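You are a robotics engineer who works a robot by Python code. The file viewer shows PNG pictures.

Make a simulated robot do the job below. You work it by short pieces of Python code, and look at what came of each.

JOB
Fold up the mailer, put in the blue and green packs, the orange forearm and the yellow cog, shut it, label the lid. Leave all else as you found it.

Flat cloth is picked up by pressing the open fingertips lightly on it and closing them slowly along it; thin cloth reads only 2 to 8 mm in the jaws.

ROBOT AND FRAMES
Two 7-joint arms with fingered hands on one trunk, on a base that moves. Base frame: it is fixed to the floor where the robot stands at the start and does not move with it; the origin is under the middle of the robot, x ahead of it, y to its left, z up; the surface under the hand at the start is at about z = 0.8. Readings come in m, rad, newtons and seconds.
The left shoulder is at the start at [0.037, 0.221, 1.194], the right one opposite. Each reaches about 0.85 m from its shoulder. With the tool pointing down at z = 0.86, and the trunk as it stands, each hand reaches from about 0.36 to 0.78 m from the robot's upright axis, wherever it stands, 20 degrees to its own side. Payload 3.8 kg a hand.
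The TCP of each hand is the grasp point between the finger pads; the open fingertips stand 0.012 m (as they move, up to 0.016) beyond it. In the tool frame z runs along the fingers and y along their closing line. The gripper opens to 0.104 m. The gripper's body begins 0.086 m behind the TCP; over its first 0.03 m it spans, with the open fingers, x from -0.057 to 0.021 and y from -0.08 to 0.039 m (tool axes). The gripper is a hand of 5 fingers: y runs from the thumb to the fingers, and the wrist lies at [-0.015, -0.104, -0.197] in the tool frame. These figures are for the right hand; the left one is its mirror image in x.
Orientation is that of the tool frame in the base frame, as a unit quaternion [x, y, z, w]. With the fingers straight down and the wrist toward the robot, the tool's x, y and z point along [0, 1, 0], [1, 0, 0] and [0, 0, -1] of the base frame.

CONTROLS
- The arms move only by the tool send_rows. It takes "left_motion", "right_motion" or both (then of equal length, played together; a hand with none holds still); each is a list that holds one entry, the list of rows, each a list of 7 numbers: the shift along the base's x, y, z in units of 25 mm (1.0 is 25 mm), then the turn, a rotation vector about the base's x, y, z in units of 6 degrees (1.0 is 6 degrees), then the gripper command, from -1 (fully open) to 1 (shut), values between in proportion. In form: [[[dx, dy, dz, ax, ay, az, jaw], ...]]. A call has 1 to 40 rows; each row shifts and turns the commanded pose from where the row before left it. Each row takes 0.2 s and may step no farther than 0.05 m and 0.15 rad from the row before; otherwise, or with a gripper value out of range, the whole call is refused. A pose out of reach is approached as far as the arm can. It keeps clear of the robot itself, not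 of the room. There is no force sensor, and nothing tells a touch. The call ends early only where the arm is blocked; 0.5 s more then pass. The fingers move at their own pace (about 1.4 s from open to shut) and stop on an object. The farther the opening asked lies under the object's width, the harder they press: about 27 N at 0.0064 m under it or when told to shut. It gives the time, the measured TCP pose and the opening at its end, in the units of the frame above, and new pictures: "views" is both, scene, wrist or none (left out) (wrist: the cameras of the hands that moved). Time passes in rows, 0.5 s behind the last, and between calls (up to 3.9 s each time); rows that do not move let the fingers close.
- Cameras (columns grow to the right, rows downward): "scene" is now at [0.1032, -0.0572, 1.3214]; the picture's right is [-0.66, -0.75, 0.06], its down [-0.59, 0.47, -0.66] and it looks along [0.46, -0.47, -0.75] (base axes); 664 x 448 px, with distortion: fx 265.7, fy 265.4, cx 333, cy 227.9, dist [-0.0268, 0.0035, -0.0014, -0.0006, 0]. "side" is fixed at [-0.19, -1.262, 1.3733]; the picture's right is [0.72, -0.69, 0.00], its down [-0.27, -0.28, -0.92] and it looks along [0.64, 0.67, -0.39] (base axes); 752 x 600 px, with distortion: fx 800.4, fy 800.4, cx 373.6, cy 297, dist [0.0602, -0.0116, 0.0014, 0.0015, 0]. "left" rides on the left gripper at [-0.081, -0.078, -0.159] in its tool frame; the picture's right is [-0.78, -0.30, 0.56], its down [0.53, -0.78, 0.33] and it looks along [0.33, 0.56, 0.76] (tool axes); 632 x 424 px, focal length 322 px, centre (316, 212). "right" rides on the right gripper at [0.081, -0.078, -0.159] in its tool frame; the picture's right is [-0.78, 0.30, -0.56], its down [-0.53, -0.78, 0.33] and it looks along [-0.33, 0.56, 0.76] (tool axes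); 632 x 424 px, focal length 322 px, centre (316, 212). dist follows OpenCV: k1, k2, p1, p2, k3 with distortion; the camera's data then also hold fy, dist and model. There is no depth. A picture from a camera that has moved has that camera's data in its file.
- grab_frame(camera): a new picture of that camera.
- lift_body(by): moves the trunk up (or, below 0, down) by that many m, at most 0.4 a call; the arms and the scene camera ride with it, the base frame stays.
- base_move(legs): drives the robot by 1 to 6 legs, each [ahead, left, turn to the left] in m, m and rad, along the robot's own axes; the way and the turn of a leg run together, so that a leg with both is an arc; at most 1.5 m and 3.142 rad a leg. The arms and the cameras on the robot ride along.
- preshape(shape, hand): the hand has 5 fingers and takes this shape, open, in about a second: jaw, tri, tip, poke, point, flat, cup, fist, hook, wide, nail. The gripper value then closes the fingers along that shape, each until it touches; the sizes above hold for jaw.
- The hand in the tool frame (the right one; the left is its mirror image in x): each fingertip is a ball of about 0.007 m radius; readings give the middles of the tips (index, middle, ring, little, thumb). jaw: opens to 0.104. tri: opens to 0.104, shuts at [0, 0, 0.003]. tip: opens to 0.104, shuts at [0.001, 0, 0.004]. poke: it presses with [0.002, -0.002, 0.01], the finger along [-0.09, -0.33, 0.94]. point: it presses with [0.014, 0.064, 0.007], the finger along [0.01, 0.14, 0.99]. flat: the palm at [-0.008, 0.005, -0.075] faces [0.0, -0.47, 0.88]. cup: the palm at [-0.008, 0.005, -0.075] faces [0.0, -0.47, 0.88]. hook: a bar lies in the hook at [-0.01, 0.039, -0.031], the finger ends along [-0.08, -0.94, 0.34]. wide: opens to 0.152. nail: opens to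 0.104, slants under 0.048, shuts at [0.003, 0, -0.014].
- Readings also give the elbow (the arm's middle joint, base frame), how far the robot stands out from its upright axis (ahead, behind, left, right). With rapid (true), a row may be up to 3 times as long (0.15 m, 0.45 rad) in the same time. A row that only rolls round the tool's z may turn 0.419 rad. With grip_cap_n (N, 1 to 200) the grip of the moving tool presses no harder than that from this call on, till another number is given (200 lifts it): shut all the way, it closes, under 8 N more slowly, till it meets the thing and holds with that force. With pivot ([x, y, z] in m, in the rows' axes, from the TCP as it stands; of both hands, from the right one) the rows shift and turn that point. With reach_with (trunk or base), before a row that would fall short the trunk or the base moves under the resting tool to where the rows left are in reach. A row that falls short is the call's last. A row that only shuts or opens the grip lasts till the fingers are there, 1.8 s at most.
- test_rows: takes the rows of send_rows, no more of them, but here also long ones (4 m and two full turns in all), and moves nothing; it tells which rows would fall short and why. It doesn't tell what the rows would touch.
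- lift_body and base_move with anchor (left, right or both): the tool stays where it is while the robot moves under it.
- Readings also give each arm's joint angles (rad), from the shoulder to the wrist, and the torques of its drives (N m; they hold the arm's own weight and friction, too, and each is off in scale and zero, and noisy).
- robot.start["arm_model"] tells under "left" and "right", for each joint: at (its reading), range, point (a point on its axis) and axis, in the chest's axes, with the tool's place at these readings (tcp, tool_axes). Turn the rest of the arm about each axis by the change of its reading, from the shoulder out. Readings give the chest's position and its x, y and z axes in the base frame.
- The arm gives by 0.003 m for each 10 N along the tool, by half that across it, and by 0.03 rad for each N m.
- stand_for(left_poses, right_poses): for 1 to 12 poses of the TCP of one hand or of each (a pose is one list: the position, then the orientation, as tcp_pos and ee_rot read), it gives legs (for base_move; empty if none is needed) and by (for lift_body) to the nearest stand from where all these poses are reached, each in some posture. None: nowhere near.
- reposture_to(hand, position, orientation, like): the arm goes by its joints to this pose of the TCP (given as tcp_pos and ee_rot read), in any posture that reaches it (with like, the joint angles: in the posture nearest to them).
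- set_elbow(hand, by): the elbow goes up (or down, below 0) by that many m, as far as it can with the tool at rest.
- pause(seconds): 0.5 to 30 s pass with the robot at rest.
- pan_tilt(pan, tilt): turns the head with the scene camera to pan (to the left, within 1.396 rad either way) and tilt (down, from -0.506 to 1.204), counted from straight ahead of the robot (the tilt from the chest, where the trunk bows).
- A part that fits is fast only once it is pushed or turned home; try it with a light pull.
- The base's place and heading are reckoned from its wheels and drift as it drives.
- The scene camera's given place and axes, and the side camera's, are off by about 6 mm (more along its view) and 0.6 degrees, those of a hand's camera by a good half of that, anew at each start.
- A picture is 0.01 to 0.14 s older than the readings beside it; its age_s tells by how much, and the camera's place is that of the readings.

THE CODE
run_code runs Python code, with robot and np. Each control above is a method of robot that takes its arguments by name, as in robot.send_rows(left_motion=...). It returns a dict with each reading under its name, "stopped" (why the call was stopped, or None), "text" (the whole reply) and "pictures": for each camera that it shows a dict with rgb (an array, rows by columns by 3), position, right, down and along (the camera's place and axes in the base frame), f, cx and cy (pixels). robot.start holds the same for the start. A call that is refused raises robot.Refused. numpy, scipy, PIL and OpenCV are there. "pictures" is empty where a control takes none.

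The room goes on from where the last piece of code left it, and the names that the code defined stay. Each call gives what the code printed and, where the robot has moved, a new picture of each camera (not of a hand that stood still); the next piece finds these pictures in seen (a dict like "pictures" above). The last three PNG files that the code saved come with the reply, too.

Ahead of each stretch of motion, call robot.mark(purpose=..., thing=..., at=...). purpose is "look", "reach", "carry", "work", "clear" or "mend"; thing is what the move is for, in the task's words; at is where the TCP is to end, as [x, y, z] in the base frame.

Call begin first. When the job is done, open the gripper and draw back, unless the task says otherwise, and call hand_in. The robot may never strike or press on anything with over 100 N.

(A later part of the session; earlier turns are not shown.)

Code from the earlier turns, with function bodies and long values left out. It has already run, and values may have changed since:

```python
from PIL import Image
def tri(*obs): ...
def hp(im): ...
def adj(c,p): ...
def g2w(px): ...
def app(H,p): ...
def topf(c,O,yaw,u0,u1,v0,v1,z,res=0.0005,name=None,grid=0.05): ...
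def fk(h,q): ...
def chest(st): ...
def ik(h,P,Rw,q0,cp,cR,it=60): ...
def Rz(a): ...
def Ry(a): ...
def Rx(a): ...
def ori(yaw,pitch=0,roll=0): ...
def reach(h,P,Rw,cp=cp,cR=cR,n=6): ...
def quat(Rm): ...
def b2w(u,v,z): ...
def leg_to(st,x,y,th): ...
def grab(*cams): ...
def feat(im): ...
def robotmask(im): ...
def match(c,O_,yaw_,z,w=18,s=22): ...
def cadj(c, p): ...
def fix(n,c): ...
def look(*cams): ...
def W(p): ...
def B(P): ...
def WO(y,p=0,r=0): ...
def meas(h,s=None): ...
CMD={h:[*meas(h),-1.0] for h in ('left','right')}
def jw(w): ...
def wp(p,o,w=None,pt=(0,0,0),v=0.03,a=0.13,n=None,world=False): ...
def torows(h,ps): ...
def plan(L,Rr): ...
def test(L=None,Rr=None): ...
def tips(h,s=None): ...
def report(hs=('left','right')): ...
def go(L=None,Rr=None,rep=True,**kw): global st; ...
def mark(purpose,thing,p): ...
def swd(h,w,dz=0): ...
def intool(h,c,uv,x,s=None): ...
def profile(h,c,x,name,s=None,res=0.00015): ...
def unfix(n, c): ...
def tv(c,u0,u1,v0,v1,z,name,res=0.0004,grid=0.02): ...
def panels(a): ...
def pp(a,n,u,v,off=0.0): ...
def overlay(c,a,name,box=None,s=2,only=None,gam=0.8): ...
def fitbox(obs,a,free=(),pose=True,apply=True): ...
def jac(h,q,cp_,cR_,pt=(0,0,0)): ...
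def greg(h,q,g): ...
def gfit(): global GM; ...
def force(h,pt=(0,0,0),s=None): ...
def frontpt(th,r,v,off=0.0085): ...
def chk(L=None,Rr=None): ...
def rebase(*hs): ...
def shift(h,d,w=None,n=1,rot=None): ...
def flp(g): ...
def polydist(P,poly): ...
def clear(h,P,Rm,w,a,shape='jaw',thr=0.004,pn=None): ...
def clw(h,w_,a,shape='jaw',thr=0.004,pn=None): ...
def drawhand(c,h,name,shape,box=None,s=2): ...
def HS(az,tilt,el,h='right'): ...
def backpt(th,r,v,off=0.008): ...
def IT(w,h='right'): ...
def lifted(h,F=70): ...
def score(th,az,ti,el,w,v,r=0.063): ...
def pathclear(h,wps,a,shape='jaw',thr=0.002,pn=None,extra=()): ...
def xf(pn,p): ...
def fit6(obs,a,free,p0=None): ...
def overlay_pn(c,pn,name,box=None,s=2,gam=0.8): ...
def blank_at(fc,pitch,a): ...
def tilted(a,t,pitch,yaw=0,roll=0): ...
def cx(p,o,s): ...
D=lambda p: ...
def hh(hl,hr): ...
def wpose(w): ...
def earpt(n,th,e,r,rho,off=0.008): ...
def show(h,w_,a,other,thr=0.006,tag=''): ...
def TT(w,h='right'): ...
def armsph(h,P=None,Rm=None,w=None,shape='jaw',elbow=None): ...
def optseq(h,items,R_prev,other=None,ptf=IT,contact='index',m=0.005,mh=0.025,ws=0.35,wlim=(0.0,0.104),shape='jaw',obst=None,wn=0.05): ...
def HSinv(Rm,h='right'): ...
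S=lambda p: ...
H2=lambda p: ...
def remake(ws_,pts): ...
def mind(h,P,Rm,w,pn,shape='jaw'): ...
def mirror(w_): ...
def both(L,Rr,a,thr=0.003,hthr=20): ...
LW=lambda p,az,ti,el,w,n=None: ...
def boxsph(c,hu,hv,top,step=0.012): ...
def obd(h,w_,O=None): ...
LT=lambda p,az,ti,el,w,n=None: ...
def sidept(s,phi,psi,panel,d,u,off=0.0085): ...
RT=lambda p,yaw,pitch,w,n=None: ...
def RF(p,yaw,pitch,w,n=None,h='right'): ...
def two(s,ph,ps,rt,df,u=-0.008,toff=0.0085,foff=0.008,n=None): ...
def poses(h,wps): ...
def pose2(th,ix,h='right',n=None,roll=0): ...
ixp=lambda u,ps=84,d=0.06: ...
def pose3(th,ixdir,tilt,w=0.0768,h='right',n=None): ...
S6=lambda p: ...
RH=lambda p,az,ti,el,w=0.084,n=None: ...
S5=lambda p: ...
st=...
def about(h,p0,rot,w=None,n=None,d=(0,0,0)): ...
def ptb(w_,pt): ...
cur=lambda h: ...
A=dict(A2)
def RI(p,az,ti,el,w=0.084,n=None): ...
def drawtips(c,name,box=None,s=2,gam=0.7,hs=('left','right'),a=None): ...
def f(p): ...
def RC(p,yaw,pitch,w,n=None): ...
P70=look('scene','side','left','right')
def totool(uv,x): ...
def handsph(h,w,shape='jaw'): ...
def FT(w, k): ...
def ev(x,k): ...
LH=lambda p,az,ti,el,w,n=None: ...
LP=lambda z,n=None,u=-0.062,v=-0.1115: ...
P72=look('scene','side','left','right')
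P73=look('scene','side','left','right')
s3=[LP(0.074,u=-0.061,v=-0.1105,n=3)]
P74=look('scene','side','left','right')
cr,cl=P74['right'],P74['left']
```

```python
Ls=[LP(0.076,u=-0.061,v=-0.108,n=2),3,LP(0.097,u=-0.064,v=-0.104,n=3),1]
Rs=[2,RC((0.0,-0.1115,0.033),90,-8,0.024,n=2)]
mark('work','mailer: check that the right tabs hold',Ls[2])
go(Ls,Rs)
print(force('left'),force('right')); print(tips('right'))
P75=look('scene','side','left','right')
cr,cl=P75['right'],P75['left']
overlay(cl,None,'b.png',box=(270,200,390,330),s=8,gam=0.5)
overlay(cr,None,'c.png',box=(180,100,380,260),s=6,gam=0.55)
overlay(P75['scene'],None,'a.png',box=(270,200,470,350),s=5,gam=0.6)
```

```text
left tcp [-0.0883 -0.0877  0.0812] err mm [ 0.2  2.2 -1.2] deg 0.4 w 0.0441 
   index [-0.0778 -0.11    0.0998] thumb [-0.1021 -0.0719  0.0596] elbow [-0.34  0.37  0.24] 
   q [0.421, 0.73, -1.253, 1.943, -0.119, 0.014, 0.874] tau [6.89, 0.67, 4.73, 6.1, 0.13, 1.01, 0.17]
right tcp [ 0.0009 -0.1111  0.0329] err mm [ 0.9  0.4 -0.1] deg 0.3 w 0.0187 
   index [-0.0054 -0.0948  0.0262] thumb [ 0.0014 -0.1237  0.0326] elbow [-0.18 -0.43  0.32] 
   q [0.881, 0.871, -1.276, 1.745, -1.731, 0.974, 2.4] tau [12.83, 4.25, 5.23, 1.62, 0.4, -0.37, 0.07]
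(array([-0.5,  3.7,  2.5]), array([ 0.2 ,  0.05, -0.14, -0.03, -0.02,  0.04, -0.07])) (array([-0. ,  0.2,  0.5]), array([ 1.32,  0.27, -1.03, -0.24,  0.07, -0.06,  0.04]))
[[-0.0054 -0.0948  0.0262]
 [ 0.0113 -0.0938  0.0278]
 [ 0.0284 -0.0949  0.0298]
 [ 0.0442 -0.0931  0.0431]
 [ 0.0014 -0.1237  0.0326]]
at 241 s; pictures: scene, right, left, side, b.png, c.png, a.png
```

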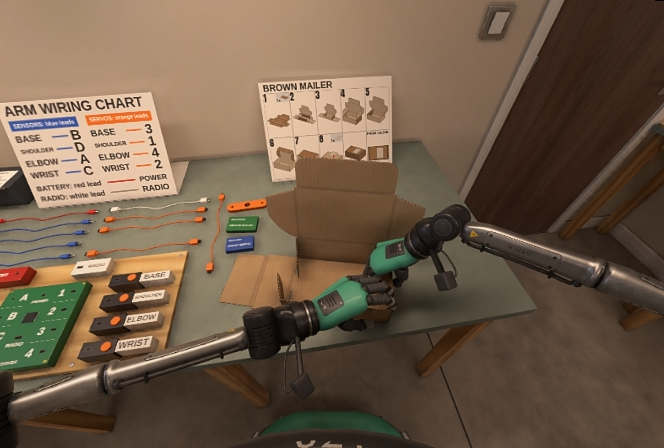

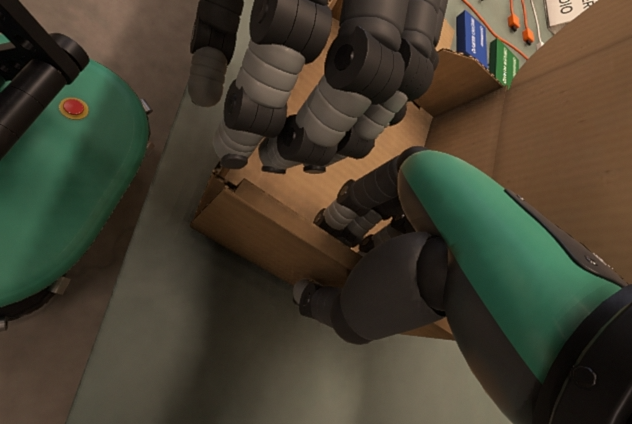

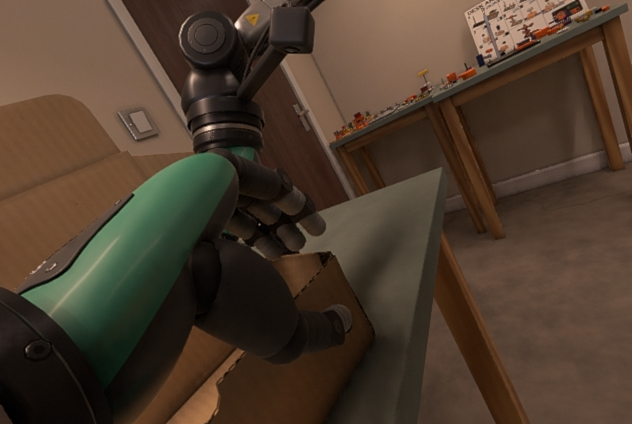

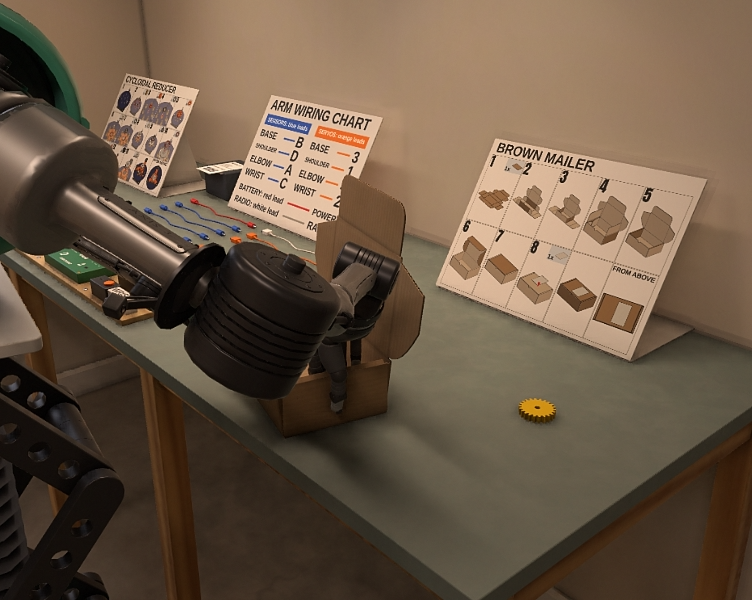

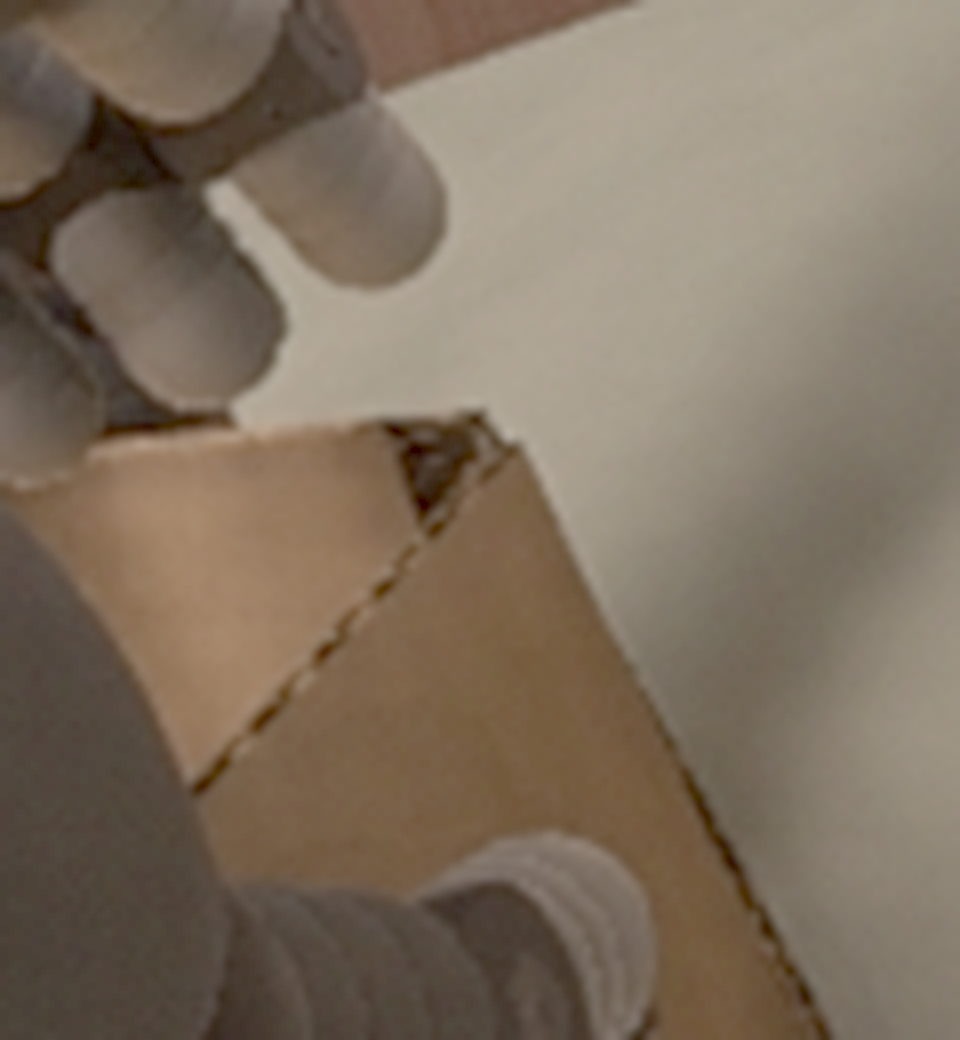

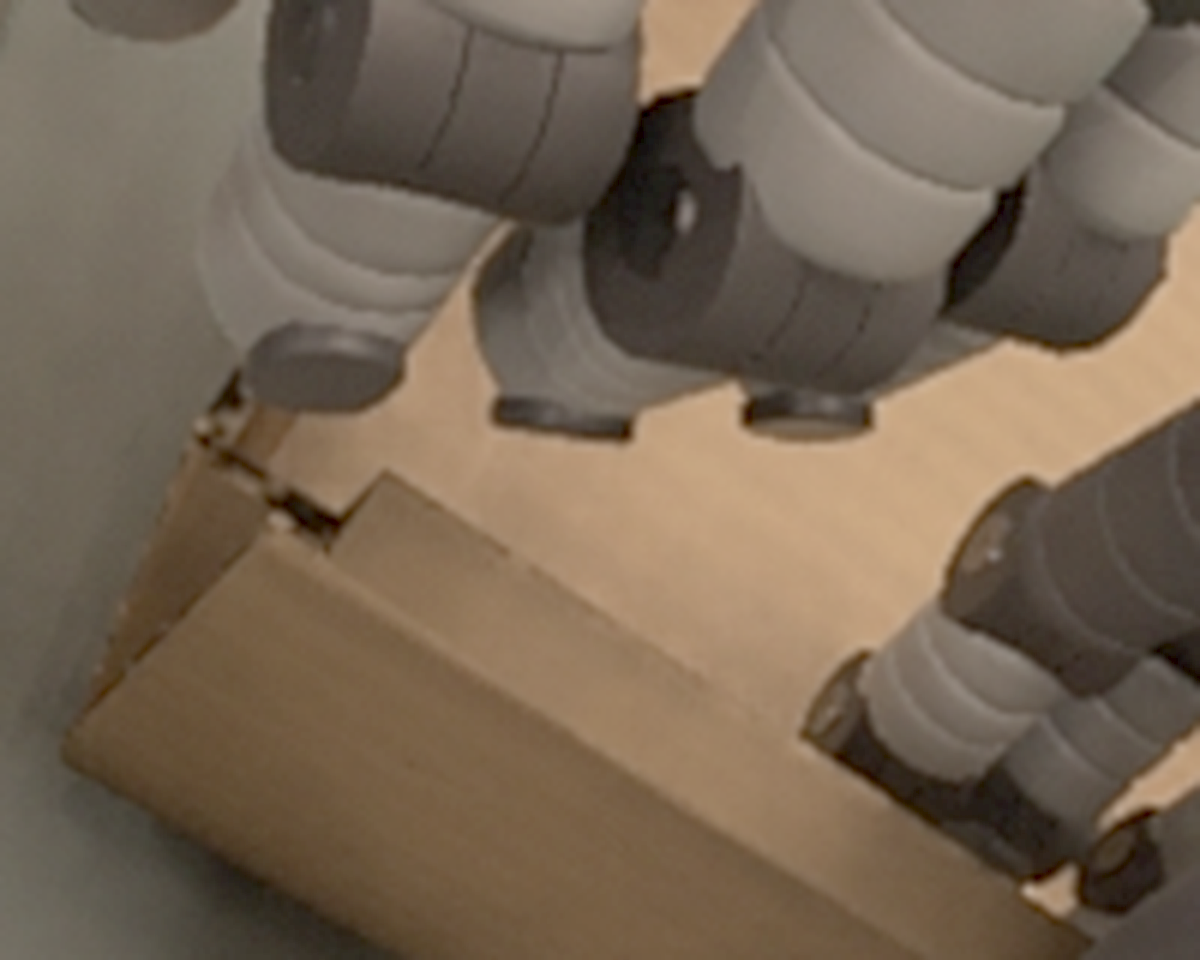

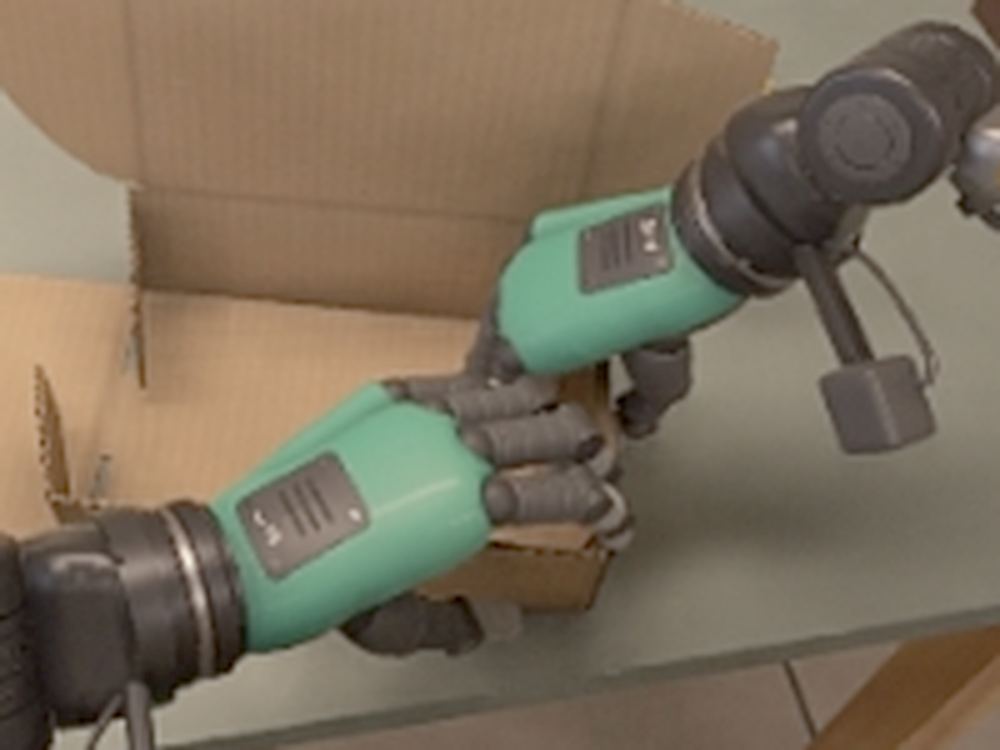

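```python
def pair(cs_,box,s,name,gam=0.55):
    ims=[]
    for c in cs_:
        im=np.array(Image.fromarray(c['rgb']).crop(box).resize((int((box[2]-box[0])*s),int((box[3]-box[1])*s)),Image.LANCZOS)); ims.append((255*(im/255.)**gam).astype(np.uint8))
    Image.fromarray(np.hstack(ims)).save(name)
pair([P70['right'],P75['right']],(280,190,380,330),6,'a.png')
def avg(cam,n=6):
    cs_=[look(cam)[cam] for i in range(n)]; c=dict(cs_[0]); c['rgb']=np.mean([x['rgb'] for x in cs_],0).astype(np.uint8); return c
cl=avg('left')
pair([P72['left'],cl],(290,240,345,300),11,'b.png')
pair([P72['scene'],avg('scene')],(355,260,405,325),11,'c.png')
```

```text
at 241 s; pictures: a.png, b.png, c.png
```

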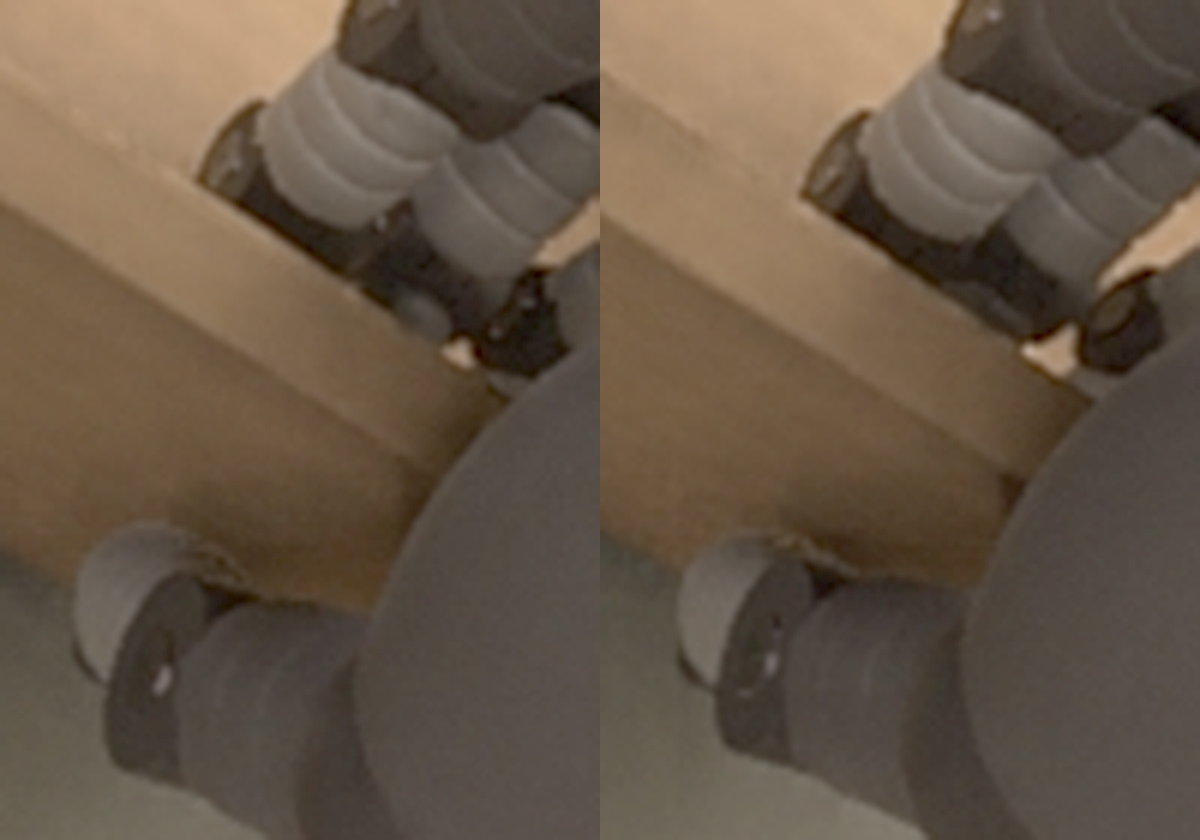

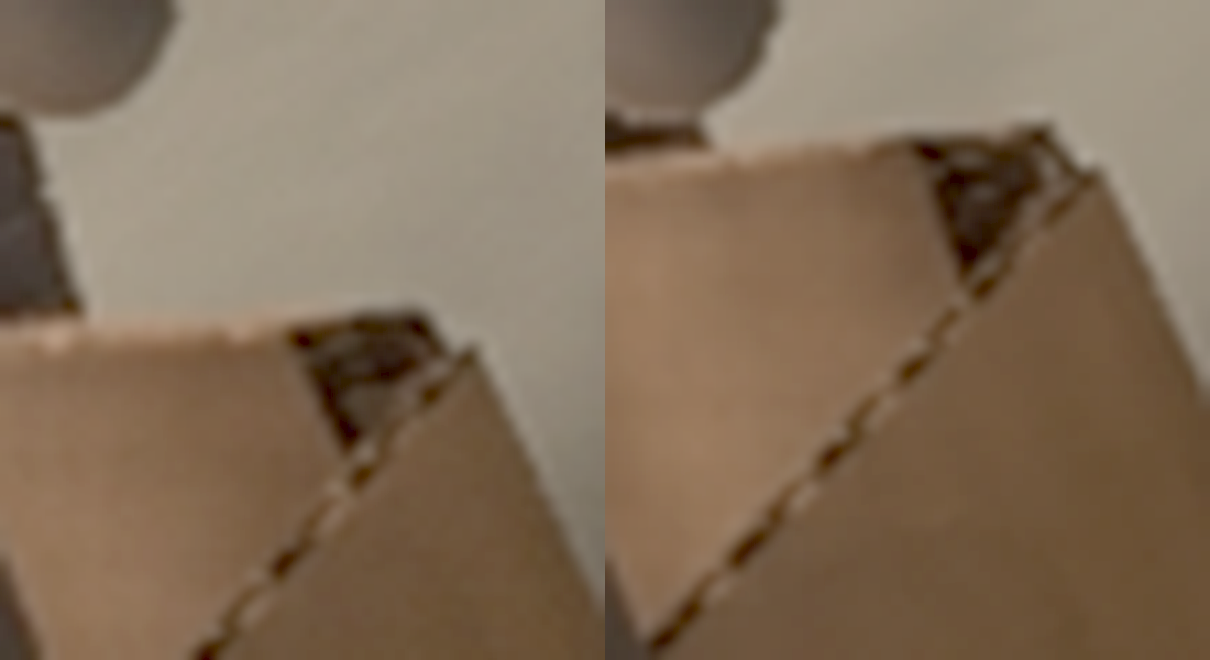

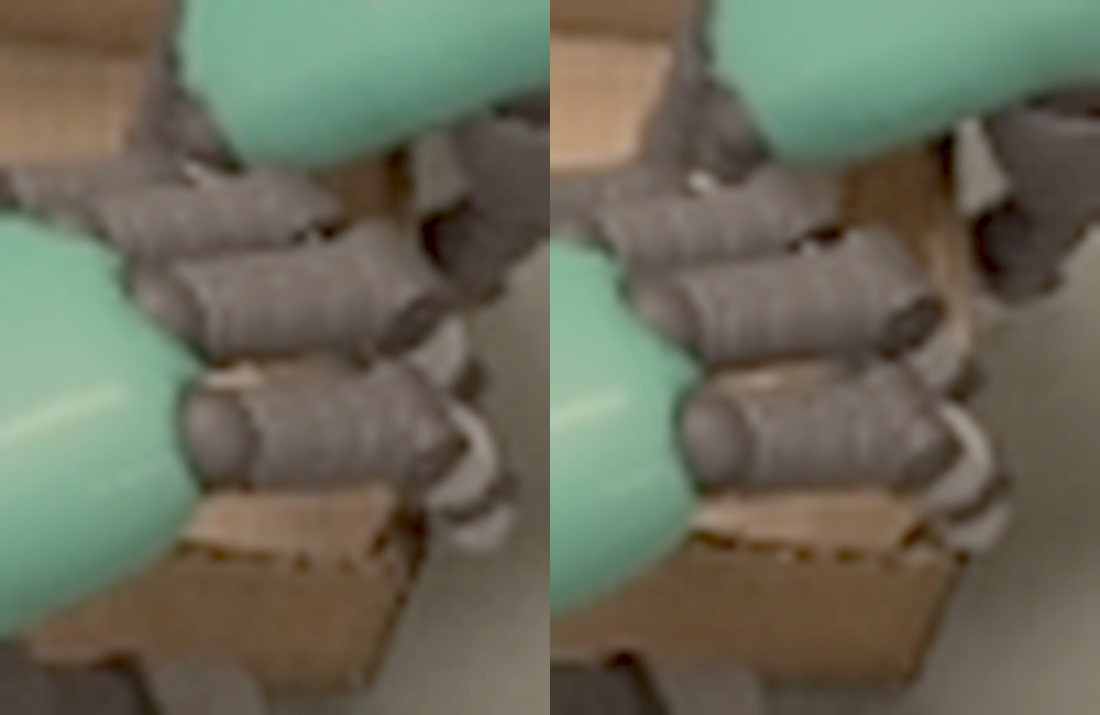

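```python
overlay(P75['right'],None,'b.png',s=2,gam=0.55)
overlay(avg('scene'),None,'a.png',box=(210,150,440,340),s=5,gam=0.7)
overlay(P75['left'],None,'c.png',s=2,gam=0.55)
```

```text
at 241 s; pictures: b.png, a.png, c.png
```

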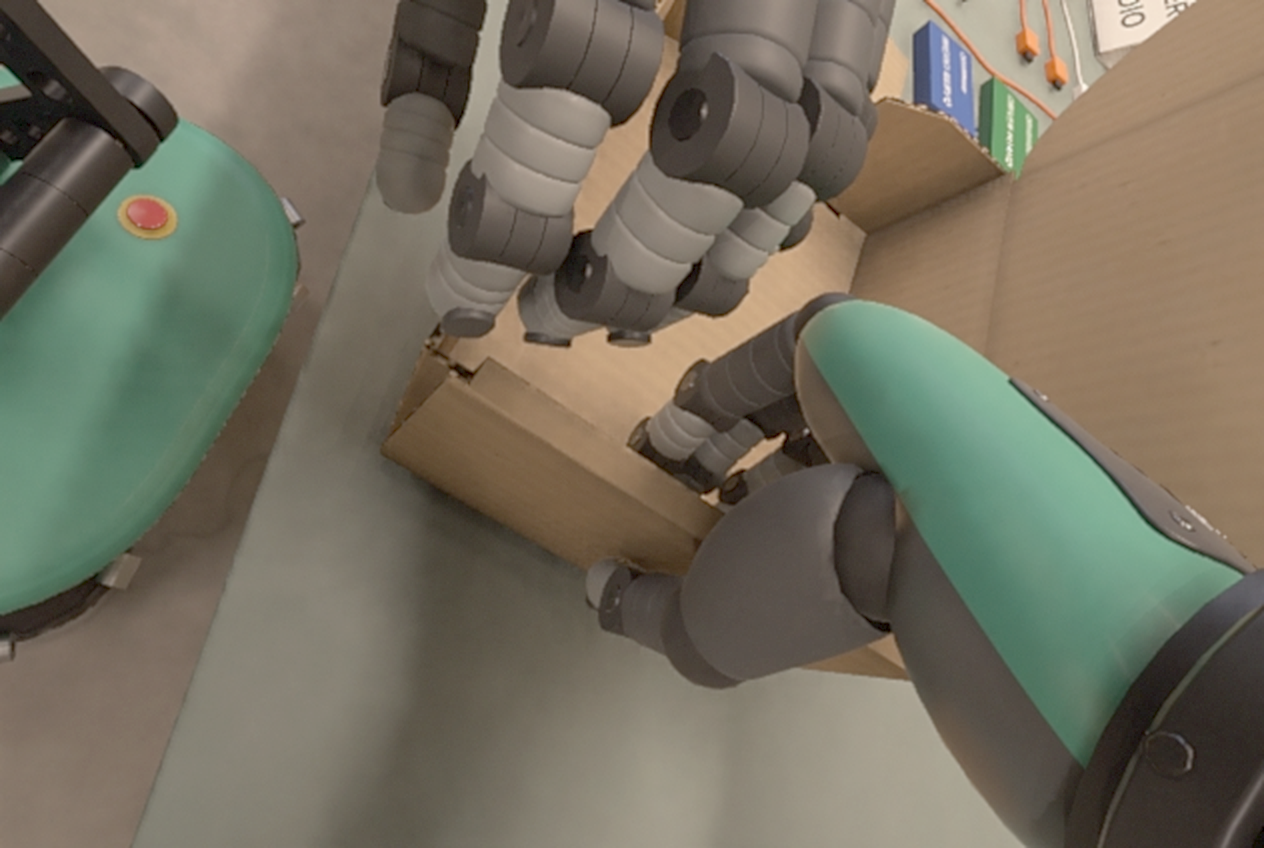

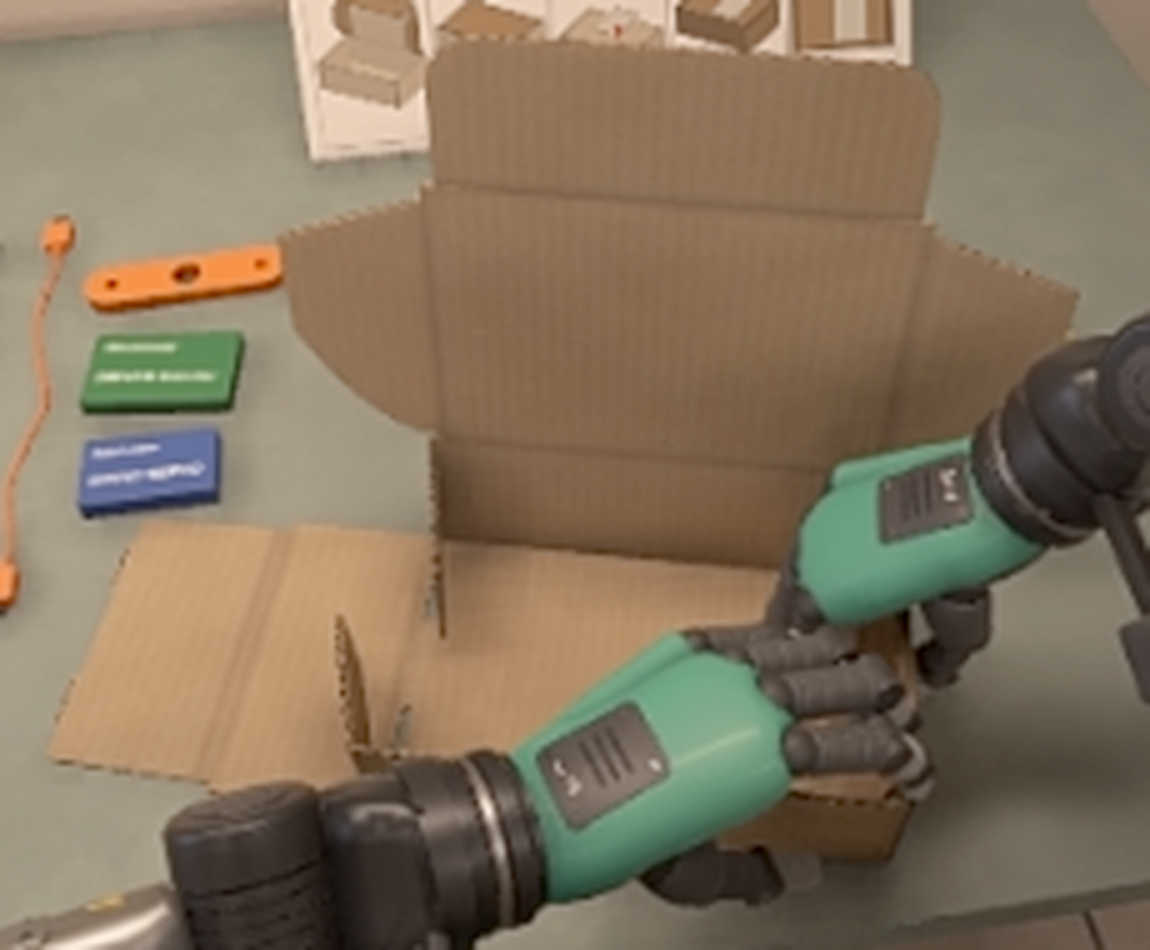

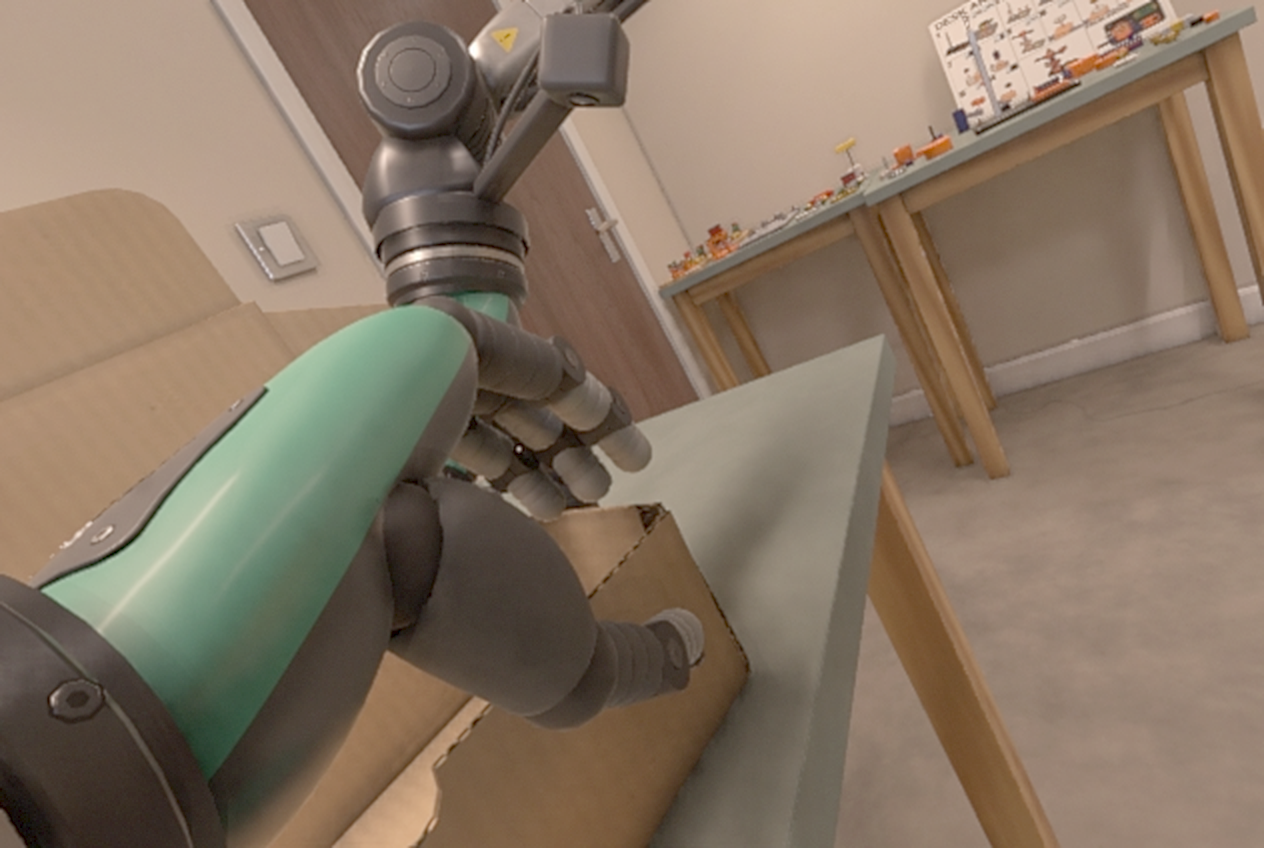

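```python
cr,cl,cs=P75['right'],P75['left'],P75['scene']; S=lambda p:cx(p,(210,150),5)
obs=[(cr,H2((452,377)),'oR',-.074,-.191),(cr,H2((382,452)),'base',-.074,-.1175),(cr,H2((427,343)),'F',-.149,-.113),(cr,H2((867,234)),'base',.073,.112),(cr,H2((1012,177)),'B',.149,.109),(cr,H2((947,114)),'eBL',.143,.157),(cr,H2((888,98)),'eBL',.131,.183),
(cl,H2((670,512)),'F',-.149,-.113),(cl,H2((749,675)),'base',-.074,-.1165),(cl,H2((254,302)),'lid',.293,-.105),
(cs,S((890,860)),'base',-.074,-.1165),(cs,S((432,432)),'B',.149,.113),(cs,S((408,705)),'base',-.024,.109),(cs,S((932,226)),'lid',.293,-.105),(cs,S((422,188)),'lid',.293,.105),(cs,S((443,636)),'eBL',.077,.183),(cs,S((142,521)),'iL',.068,.272),(cs,S((50,757)),'iL',-.068,.272),(cs,S((352,748)),'F',-.149,.113),(cs,S((338,617)),'eFL',-.131,.183)]
A.update(eBL=105)
fitbox(obs,A,free=('F','B','lid','eBL','eFL','oR'))
report(); print(tips('right'))
for Bv in (A['B'],90):
    pn=panels(dict(A,B=Bv)); print(pn['eBL'].round(4))
```

```text
shift [0.0022 0.0009] turn 0.02 {'F': np.float64(84.1), 'B': np.float64(85.6), 'lid': np.float64(-5.5), 'eBL': np.float64(104.4), 'eFL': np.float64(72.0), 'oR': np.float64(89.7)} res [1.2 0.6 2.1 2.1 4.2 2.1 1.2 2.2 4.1 0.8 1.7 2.4 1.  0.4 0.9 2.3 0.3 1.5 1.7 0.4]
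left tcp [-0.0905 -0.0886  0.0812] err mm [ 0.2  2.2 -1.2] deg 0.4 w 0.0441 
   index [-0.08   -0.1109  0.0998] thumb [-0.1043 -0.0728  0.0596] elbow [-0.35  0.37  0.24] 
   q [0.421, 0.73, -1.253, 1.943, -0.119, 0.014, 0.874] tau [6.89, 0.67, 4.73, 6.1, 0.13, 1.01, 0.17]
right tcp [-0.0013 -0.1121  0.0329] err mm [ 0.9  0.4 -0.1] deg 0.3 w 0.0187 
   index [-0.0076 -0.0958  0.0262] thumb [-0.0008 -0.1246  0.0326] elbow [-0.19 -0.44  0.32] 
   q [0.881, 0.871, -1.276, 1.745, -1.731, 0.974, 2.4] tau [12.83, 4.25, 5.23, 1.62, 0.4, -0.37, 0.07]
[[-0.0076 -0.0958  0.0262]
 [ 0.0091 -0.0947  0.0278]
 [ 0.0262 -0.0958  0.0298]
 [ 0.042  -0.0941  0.0431]
 [-0.0008 -0.1246  0.0326]]
[[0.0742 0.113  0.004 ]
 [0.0066 0.0956 0.0092]
 [0.0108 0.0956 0.0631]
 [0.0368 0.1021 0.0731]
 [0.0796 0.113  0.0728]]
[[0.074  0.113  0.004 ]
 [0.0062 0.0956 0.004 ]
 [0.0062 0.0956 0.058 ]
 [0.0314 0.1021 0.07  ]
 [0.074  0.113  0.073 ]]
at 241 s; pictures: none, as the robot has not moved
```

```python
Rp=RC((0.002,-0.1162,0.032),90,-9,0.006); Rpp=wpose(Rp)
TB=(0,-0.019,-0.014); A90=dict(A,B=90,lid=-3,F=90)
for o in [(-65,52,-10),(-45,52,0),(-45,52,15),(-30,52,0),(-55,55,20),(-70,55,30)]:
    for u,z in ((0.022,0.0753),(0.034,0.079)):
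        w_=wp((u,0.1015,z),o,0,pt=TB); show('left',w_,A90,Rpp,thr=0.012,tag=str(o)+str(obd('left',w_)))
print()
def LP(z,n=None,u=-0.061,v=-0.1105,w=0.045,o=(-59,43,-10)): return wp((u,v,z),o,w,pt=FT(w,'m'),n=n)
for w,o in [(0.02,(-59,43,-10)),(0.024,(-62,43,-10)),(0.03,(-68,43,-10)),(0.016,(-59,50,-10)),(0.03,(-62,50,-8))]:
    w_=LP(0.084,w=w,o=o); show('left',w_,A90,Rpp,thr=0.006,tag=str((w,o))+str(ptb(w_,TT(w))))
```

```text
(-65, 52, -10)(83, 'wrist') [0.022 0.101 0.075] 0.518 (127, 'index', 'little') {'B:ring_tip': 7, 'B:little_tip': 4, 'lid:ring_tip': 5, 'lid:ring': 3, 'lid:little_tip': -5, 'lid:little': -7, 'eBL:little_tip': 8, 'eBL:thumb': -2, 'eBL:thumb_tip': 5, 'flL:ring': 5, 'flL:little_tip': -6, 'flL:little': -9, 'flL:palm2': 4}
(-65, 52, -10)(80, 'wrist') [0.034 0.102 0.079] 0.525 (126, 'index', 'little') {'B:ring': 12, 'B:ring_tip': 1, 'B:middle_tip': 10, 'B:little_tip': 10, 'lid:little': 1, 'lid:ring_tip': -7, 'lid:middle_tip': 8, 'lid:ring': -9, 'lid:middle': 6, 'lid:little_tip': 1, 'eBL:thumb': -1, 'eBL:thumb_tip': 8, 'flL:little': -10, 'flL:ring_tip': 8, 'flL:ring': -4, 'flL:little_tip': 1, 'flL:palm2': -8}
(-45, 52, 0)(116, 'palm2') [0.022 0.101 0.075] 0.463 (129, 'index', 'little') {'B:ring_tip': 8, 'lid:ring_tip': 5, 'lid:ring': 5, 'lid:little_tip': 10, 'lid:little': 9, 'eBL:ring_tip': 9, 'eBL:thumb': -2, 'eBL:thumb_tip': 2, 'flL:ring_tip': 5, 'flL:ring': 6, 'flL:little_tip': 2, 'flL:little': 2}
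(-45, 52, 0)(112, 'palm2') [0.034 0.102 0.079] 0.469 (129, 'index', 'little') {'B:ring_tip': 6, 'B:middle_tip': 8, 'lid:little': 6, 'lid:ring_tip': -7, 'lid:middle_tip': 3, 'lid:ring': -7, 'lid:middle': 3, 'lid:little_tip': 7, 'eBL:thumb': -1, 'eBL:thumb_tip': 6, 'flL:ring_tip': -4, 'flL:ring': -4, 'flL:little_tip': -7, 'flL:little': -8}
(-45, 52, 15)(125, 'thumb') [0.022 0.101 0.075] 0.454 (124, 'index', 'little') {'lid:ring_tip': 8, 'lid:ring': 10, 'lid:little_tip': 11, 'lid:little': 11, 'eBL:thumb': -2, 'eBL:thumb_tip': 2, 'flL:ring_tip': 9, 'flL:little': 9, 'flL:little_tip': 7}
(-45, 52, 15)(122, 'wrist') [0.034 0.102 0.079] 0.46 (123, 'index', 'little') {'B:middle_tip': 11, 'lid:little': 1, 'lid:ring_tip': -4, 'lid:middle_tip': 5, 'lid:ring': -2, 'lid:middle': 7, 'lid:little_tip': 2, 'eBL:thumb': -1, 'eBL:thumb_tip': 6, 'flL:ring_tip': 0, 'flL:ring': 3, 'flL:little_tip': -5, 'flL:little': -3}
(-30, 52, 0)(111, 'little_tip') [0.022 0.101 0.075] 0.437 (134, 'index', 'little') {'B:ring_tip': 9, 'lid:middle': 12, 'lid:ring_tip': 8, 'lid:middle_tip': 12, 'lid:ring': 7, 'eBL:ring_tip': 7, 'eBL:middle_tip': 9, 'eBL:thumb': -3, 'eBL:thumb_tip': 0, 'flL:ring_tip': 6, 'flL:ring': 6, 'flL:little_tip': 8, 'flL:little': 8}
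(-30, 52, 0)(113, 'little_tip') [0.034 0.102 0.079] 0.442 (135, 'index', 'little') {'B:ring_tip': 6, 'B:middle_tip': 6, 'lid:index': 9, 'lid:index_tip': 9, 'lid:ring_tip': -1, 'lid:middle_tip': 0, 'lid:ring': -3, 'lid:middle': 0, 'eBL:ring_tip': 9, 'eBL:thumb': -1, 'eBL:thumb_tip': 4, 'flL:little': -4, 'flL:ring_tip': -6, 'flL:middle_tip': 5, 'flL:ring': -6, 'flL:middle': 5, 'flL:little_tip': -4}
(-55, 55, 20)(111, 'wrist') [0.022 0.101 0.075] 0.481 (123, 'index', 'ring') {'lid:ring_tip': 11, 'lid:little_tip': 9, 'eBL:thumb': -2, 'eBL:thumb_tip': 4, 'flL:little_tip': 9}
(-55, 55, 20)(105, 'wrist') [0.034 0.102 0.079] 0.487 (122, 'index', 'little') {'lid:little': 0, 'lid:ring_tip': 0, 'lid:ring': 3, 'lid:middle_tip': 10, 'lid:little_tip': -2, 'eBL:thumb': -1, 'eBL:thumb_tip': 7, 'flL:ring_tip': 7, 'flL:ring': 11, 'flL:little_tip': -3, 'flL:little': 0}
(-70, 55, 30)(93, 'wrist') [0.022 0.101 0.075] 0.514 (123, 'index', 'middle') {'eBL:thumb': -2, 'eBL:thumb_tip': 5}
(-70, 55, 30)(89, 'wrist') [0.034 0.102 0.079] 0.52 (122, 'index', 'ring') {'lid:ring_tip': 7, 'lid:little': 9, 'lid:little_tip': 3, 'eBL:thumb': -1, 'eBL:thumb_tip': 8, 'flL:little': 12, 'flL:little_tip': 6}

(0.02, (-59, 43, -10))[-0.0875 -0.0949  0.0639] [-0.061 -0.11   0.084] 0.412 (8, 'little', 'palm0') {'F:index_tip': 5, 'F:thumb_tip': 5, 'eFR:middle_tip': 3, 'oR:middle_tip': 3, 'oR:index_tip': 4, 'sR:ring_tip': 6, 'sR:middle_tip': 0, 'sR:index_tip': 5, 'iR:ring_tip': 6, 'iR:middle_tip': 0}
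(0.024, (-62, 43, -10))[-0.0885 -0.0912  0.0612] [-0.061 -0.11   0.084] 0.418 (6, 'little', 'palm0') {'F:index_tip': 5, 'F:thumb_tip': 6, 'eFR:middle_tip': 3, 'oR:middle_tip': 3, 'oR:index_tip': 4, 'sR:ring_tip': 5, 'sR:middle_tip': 0, 'sR:index_tip': 5, 'iR:ring_tip': 5, 'iR:middle_tip': 0}
(0.03, (-68, 43, -10))[-0.0886 -0.0847  0.0571] [-0.061 -0.11   0.084] 0.431 (4, 'little', 'palm0') {'F:index_tip': 4, 'F:thumb_tip': 6, 'eFR:middle_tip': 3, 'oR:middle_tip': 3, 'oR:index_tip': 4, 'sR:ring_tip': 4, 'sR:middle_tip': 0, 'sR:index_tip': 5, 'iR:ring_tip': 4, 'iR:middle_tip': 0}
(0.016, (-59, 50, -10))[-0.0847 -0.0996  0.0639] [-0.061 -0.11   0.084] 0.428 (10, 'little', 'palm0') {'F:index_tip': 5, 'F:thumb_tip': 2, 'eFR:middle_tip': 3, 'oR:middle_tip': 3, 'oR:index_tip': 4, 'sR:ring_tip': 6, 'sR:middle_tip': 0, 'sR:index_tip': 5, 'iR:ring_tip': 6, 'iR:middle_tip': 0}
(0.03, (-62, 50, -8))[-0.089  -0.0909  0.0527] [-0.061 -0.11   0.084] 0.434 (10, 'little', 'palm0') {'F:index_tip': 4, 'eFR:middle_tip': 3, 'eFR:index_tip': 6, 'oR:middle_tip': 3, 'oR:index_tip': 4, 'sR:ring_tip': 5, 'sR:middle_tip': 0, 'sR:index_tip': 5, 'iR:ring_tip': 5, 'iR:middle_tip': 0}
at 241 s; pictures: none, as the robot has not moved
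```

```python
oE=(-62,55,25)
LE=lambda p,n=None,o=oE: wp(p,o,0,pt=TB,n=n)
Ls=[LP(0.125,u=-0.07,v=-0.07,w=0.025),LE((-0.045,0.03,0.108),o=(-60,50,10)),LE((0.012,0.095,0.103)),LE((0.029,0.101,0.088),n=2),LE((0.027,0.1012,0.0745),n=3)]
Rs=[dict(Rp,n=3)]
both(Ls,Rs,A,thr=0.003); chk(Ls,Rs)
```

```text
1  L {} R {'eFR:index_tip': 2, 'eBR:ring_tip': 3, 'eBR:middle_tip': 2, 'iR:ring_tip': -1, 'iR:middle_tip': -1, 'iR:little_tip': 2, 'iR:index_tip': -1}
2  L {} R {'eFR:index_tip': -2, 'eBR:ring_tip': -1, 'eBR:middle_tip': -2, 'eBR:little_tip': 1, 'oR:ring_tip': 2, 'oR:middle_tip': 2, 'oR:index_tip': 2, 'oR:thumb_tip': 2, 'iR:ring_tip': -5, 'iR:middle_tip': -5, 'iR:little_tip': -3, 'iR:index_tip': -5}
3  L {} R {'eFR:index_tip': -2, 'eBR:ring_tip': -1, 'eBR:middle_tip': -2, 'eBR:little_tip': 1, 'oR:ring_tip': 2, 'oR:middle_tip': 2, 'oR:index_tip': 2, 'oR:thumb_tip': 2, 'iR:ring_tip': -5, 'iR:middle_tip': -5, 'iR:little_tip': -3, 'iR:index_tip': -5}
4  L {} R {'eFR:index_tip': -2, 'eBR:ring_tip': -1, 'eBR:middle_tip': -2, 'eBR:little_tip': 1, 'oR:ring_tip': 2, 'oR:middle_tip': 2, 'oR:index_tip': 2, 'oR:thumb_tip': 2, 'iR:ring_tip': -5, 'iR:middle_tip': -5, 'iR:little_tip': -3, 'iR:index_tip': -5}
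5  L {} R {'eFR:index_tip': -2, 'eBR:ring_tip': -1, 'eBR:middle_tip': -2, 'eBR:little_tip': 1, 'oR:ring_tip': 2, 'oR:middle_tip': 2, 'oR:index_tip': 2, 'oR:thumb_tip': 2, 'iR:ring_tip': -5, 'iR:middle_tip': -5, 'iR:little_tip': -3, 'iR:index_tip': -5}
6  L {} R {'eFR:index_tip': -2, 'eBR:ring_tip': -1, 'eBR:middle_tip': -2, 'eBR:little_tip': 1, 'oR:ring_tip': 2, 'oR:middle_tip': 2, 'oR:index_tip': 2, 'oR:thumb_tip': 2, 'iR:ring_tip': -5, 'iR:middle_tip': -5, 'iR:little_tip': -3, 'iR:index_tip': -5}
7  L {} R {'eFR:index_tip': -2, 'eBR:ring_tip': -1, 'eBR:middle_tip': -2, 'eBR:little_tip': 1, 'oR:ring_tip': 2, 'oR:middle_tip': 2, 'oR:index_tip': 2, 'oR:thumb_tip': 2, 'iR:ring_tip': -5, 'iR:middle_tip': -5, 'iR:little_tip': -3, 'iR:index_tip': -5}
8  L {} R {'eFR:index_tip': -2, 'eBR:ring_tip': -1, 'eBR:middle_tip': -2, 'eBR:little_tip': 1, 'oR:ring_tip': 2, 'oR:middle_tip': 2, 'oR:index_tip': 2, 'oR:thumb_tip': 2, 'iR:ring_tip': -5, 'iR:middle_tip': -5, 'iR:little_tip': -3, 'iR:index_tip': -5}
9  L {} R {'eFR:index_tip': -2, 'eBR:ring_tip': -1, 'eBR:middle_tip': -2, 'eBR:little_tip': 1, 'oR:ring_tip': 2, 'oR:middle_tip': 2, 'oR:index_tip': 2, 'oR:thumb_tip': 2, 'iR:ring_tip': -5, 'iR:middle_tip': -5, 'iR:little_tip': -3, 'iR:index_tip': -5}
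10  L {} R {'eFR:index_tip': -2, 'eBR:ring_tip': -1, 'eBR:middle_tip': -2, 'eBR:little_tip': 1, 'oR:ring_tip': 2, 'oR:middle_tip': 2, 'oR:index_tip': 2, 'oR:thumb_tip': 2, 'iR:ring_tip': -5, 'iR:middle_tip': -5, 'iR:little_tip': -3, 'iR:index_tip': -5}
11  L {'eBL:thumb': 2} R {'eFR:index_tip': -2, 'eBR:ring_tip': -1, 'eBR:middle_tip': -2, 'eBR:little_tip': 1, 'oR:ring_tip': 2, 'oR:middle_tip': 2, 'oR:index_tip': 2, 'oR:thumb_tip': 2, 'iR:ring_tip': -5, 'iR:middle_tip': -5, 'iR:little_tip': -3, 'iR:index_tip': -5}
12  L {'eBL:thumb': -2} R {'eFR:index_tip': -2, 'eBR:ring_tip': -1, 'eBR:middle_tip': -2, 'eBR:little_tip': 1, 'oR:ring_tip': 2, 'oR:middle_tip': 2, 'oR:index_tip': 2, 'oR:thumb_tip': 2, 'iR:ring_tip': -5, 'iR:middle_tip': -5, 'iR:little_tip': -3, 'iR:index_tip': -5}
13  L {'eBL:thumb': -6} R {'eFR:index_tip': -2, 'eBR:ring_tip': -1, 'eBR:middle_tip': -2, 'eBR:little_tip': 1, 'oR:ring_tip': 2, 'oR:middle_tip': 2, 'oR:index_tip': 2, 'oR:thumb_tip': 2, 'iR:ring_tip': -5, 'iR:middle_tip': -5, 'iR:little_tip': -3, 'iR:index_tip': -5}
14 rows: ok
at 241 s; pictures: scene, side
```

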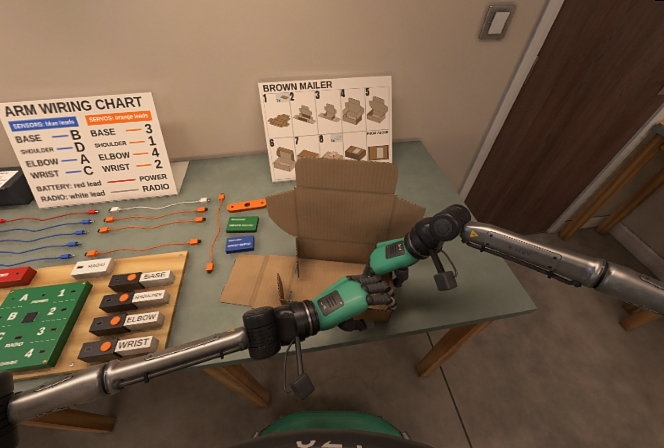

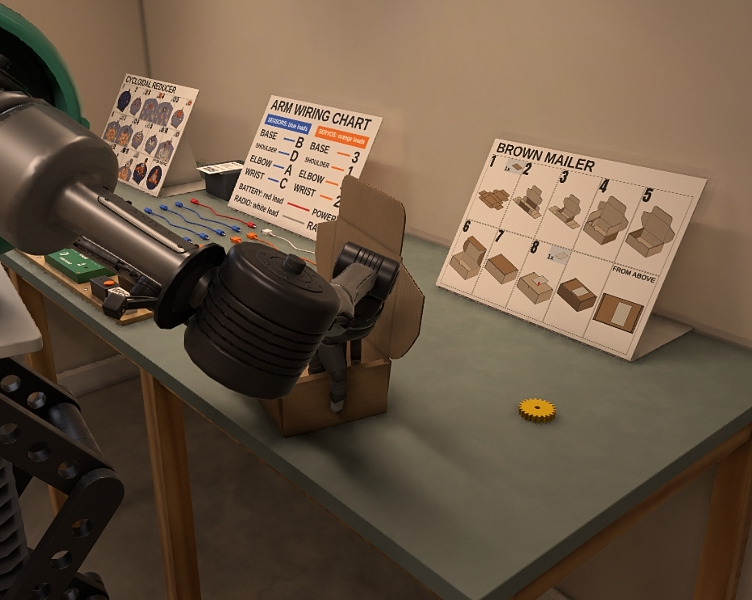

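```python
mark('mend','mailer: square the back wall by its left ear',Ls[-1])
go(Ls[:-1],None)
P76=look('scene','side','left','right')
overlay(P76['left'],None,'b.png',s=2,gam=0.55)
overlay(avg('scene'),None,'a.png',box=(270,200,470,350),s=5,gam=0.6)
drawtips(P76['right'],'c.png',s=2,gam=0.55,hs=('left',),a=A)
```

```text
left tcp [0.0357 0.0795 0.0933] err mm [-1.  -0.3 -1.5] deg 0.4 w 0.0 
   index [0.0331 0.0715 0.0919] thumb [0.0373 0.0789 0.0933] elbow [-0.34  0.39  0.26] 
   q [0.445, 0.806, -0.948, 1.515, -0.241, 0.717, 0.545] tau [9.57, 5.04, 6.55, 4.87, 0.69, 0.64, 0.32]
at 246 s; pictures: scene, left, side, b.png, a.png, c.png
```

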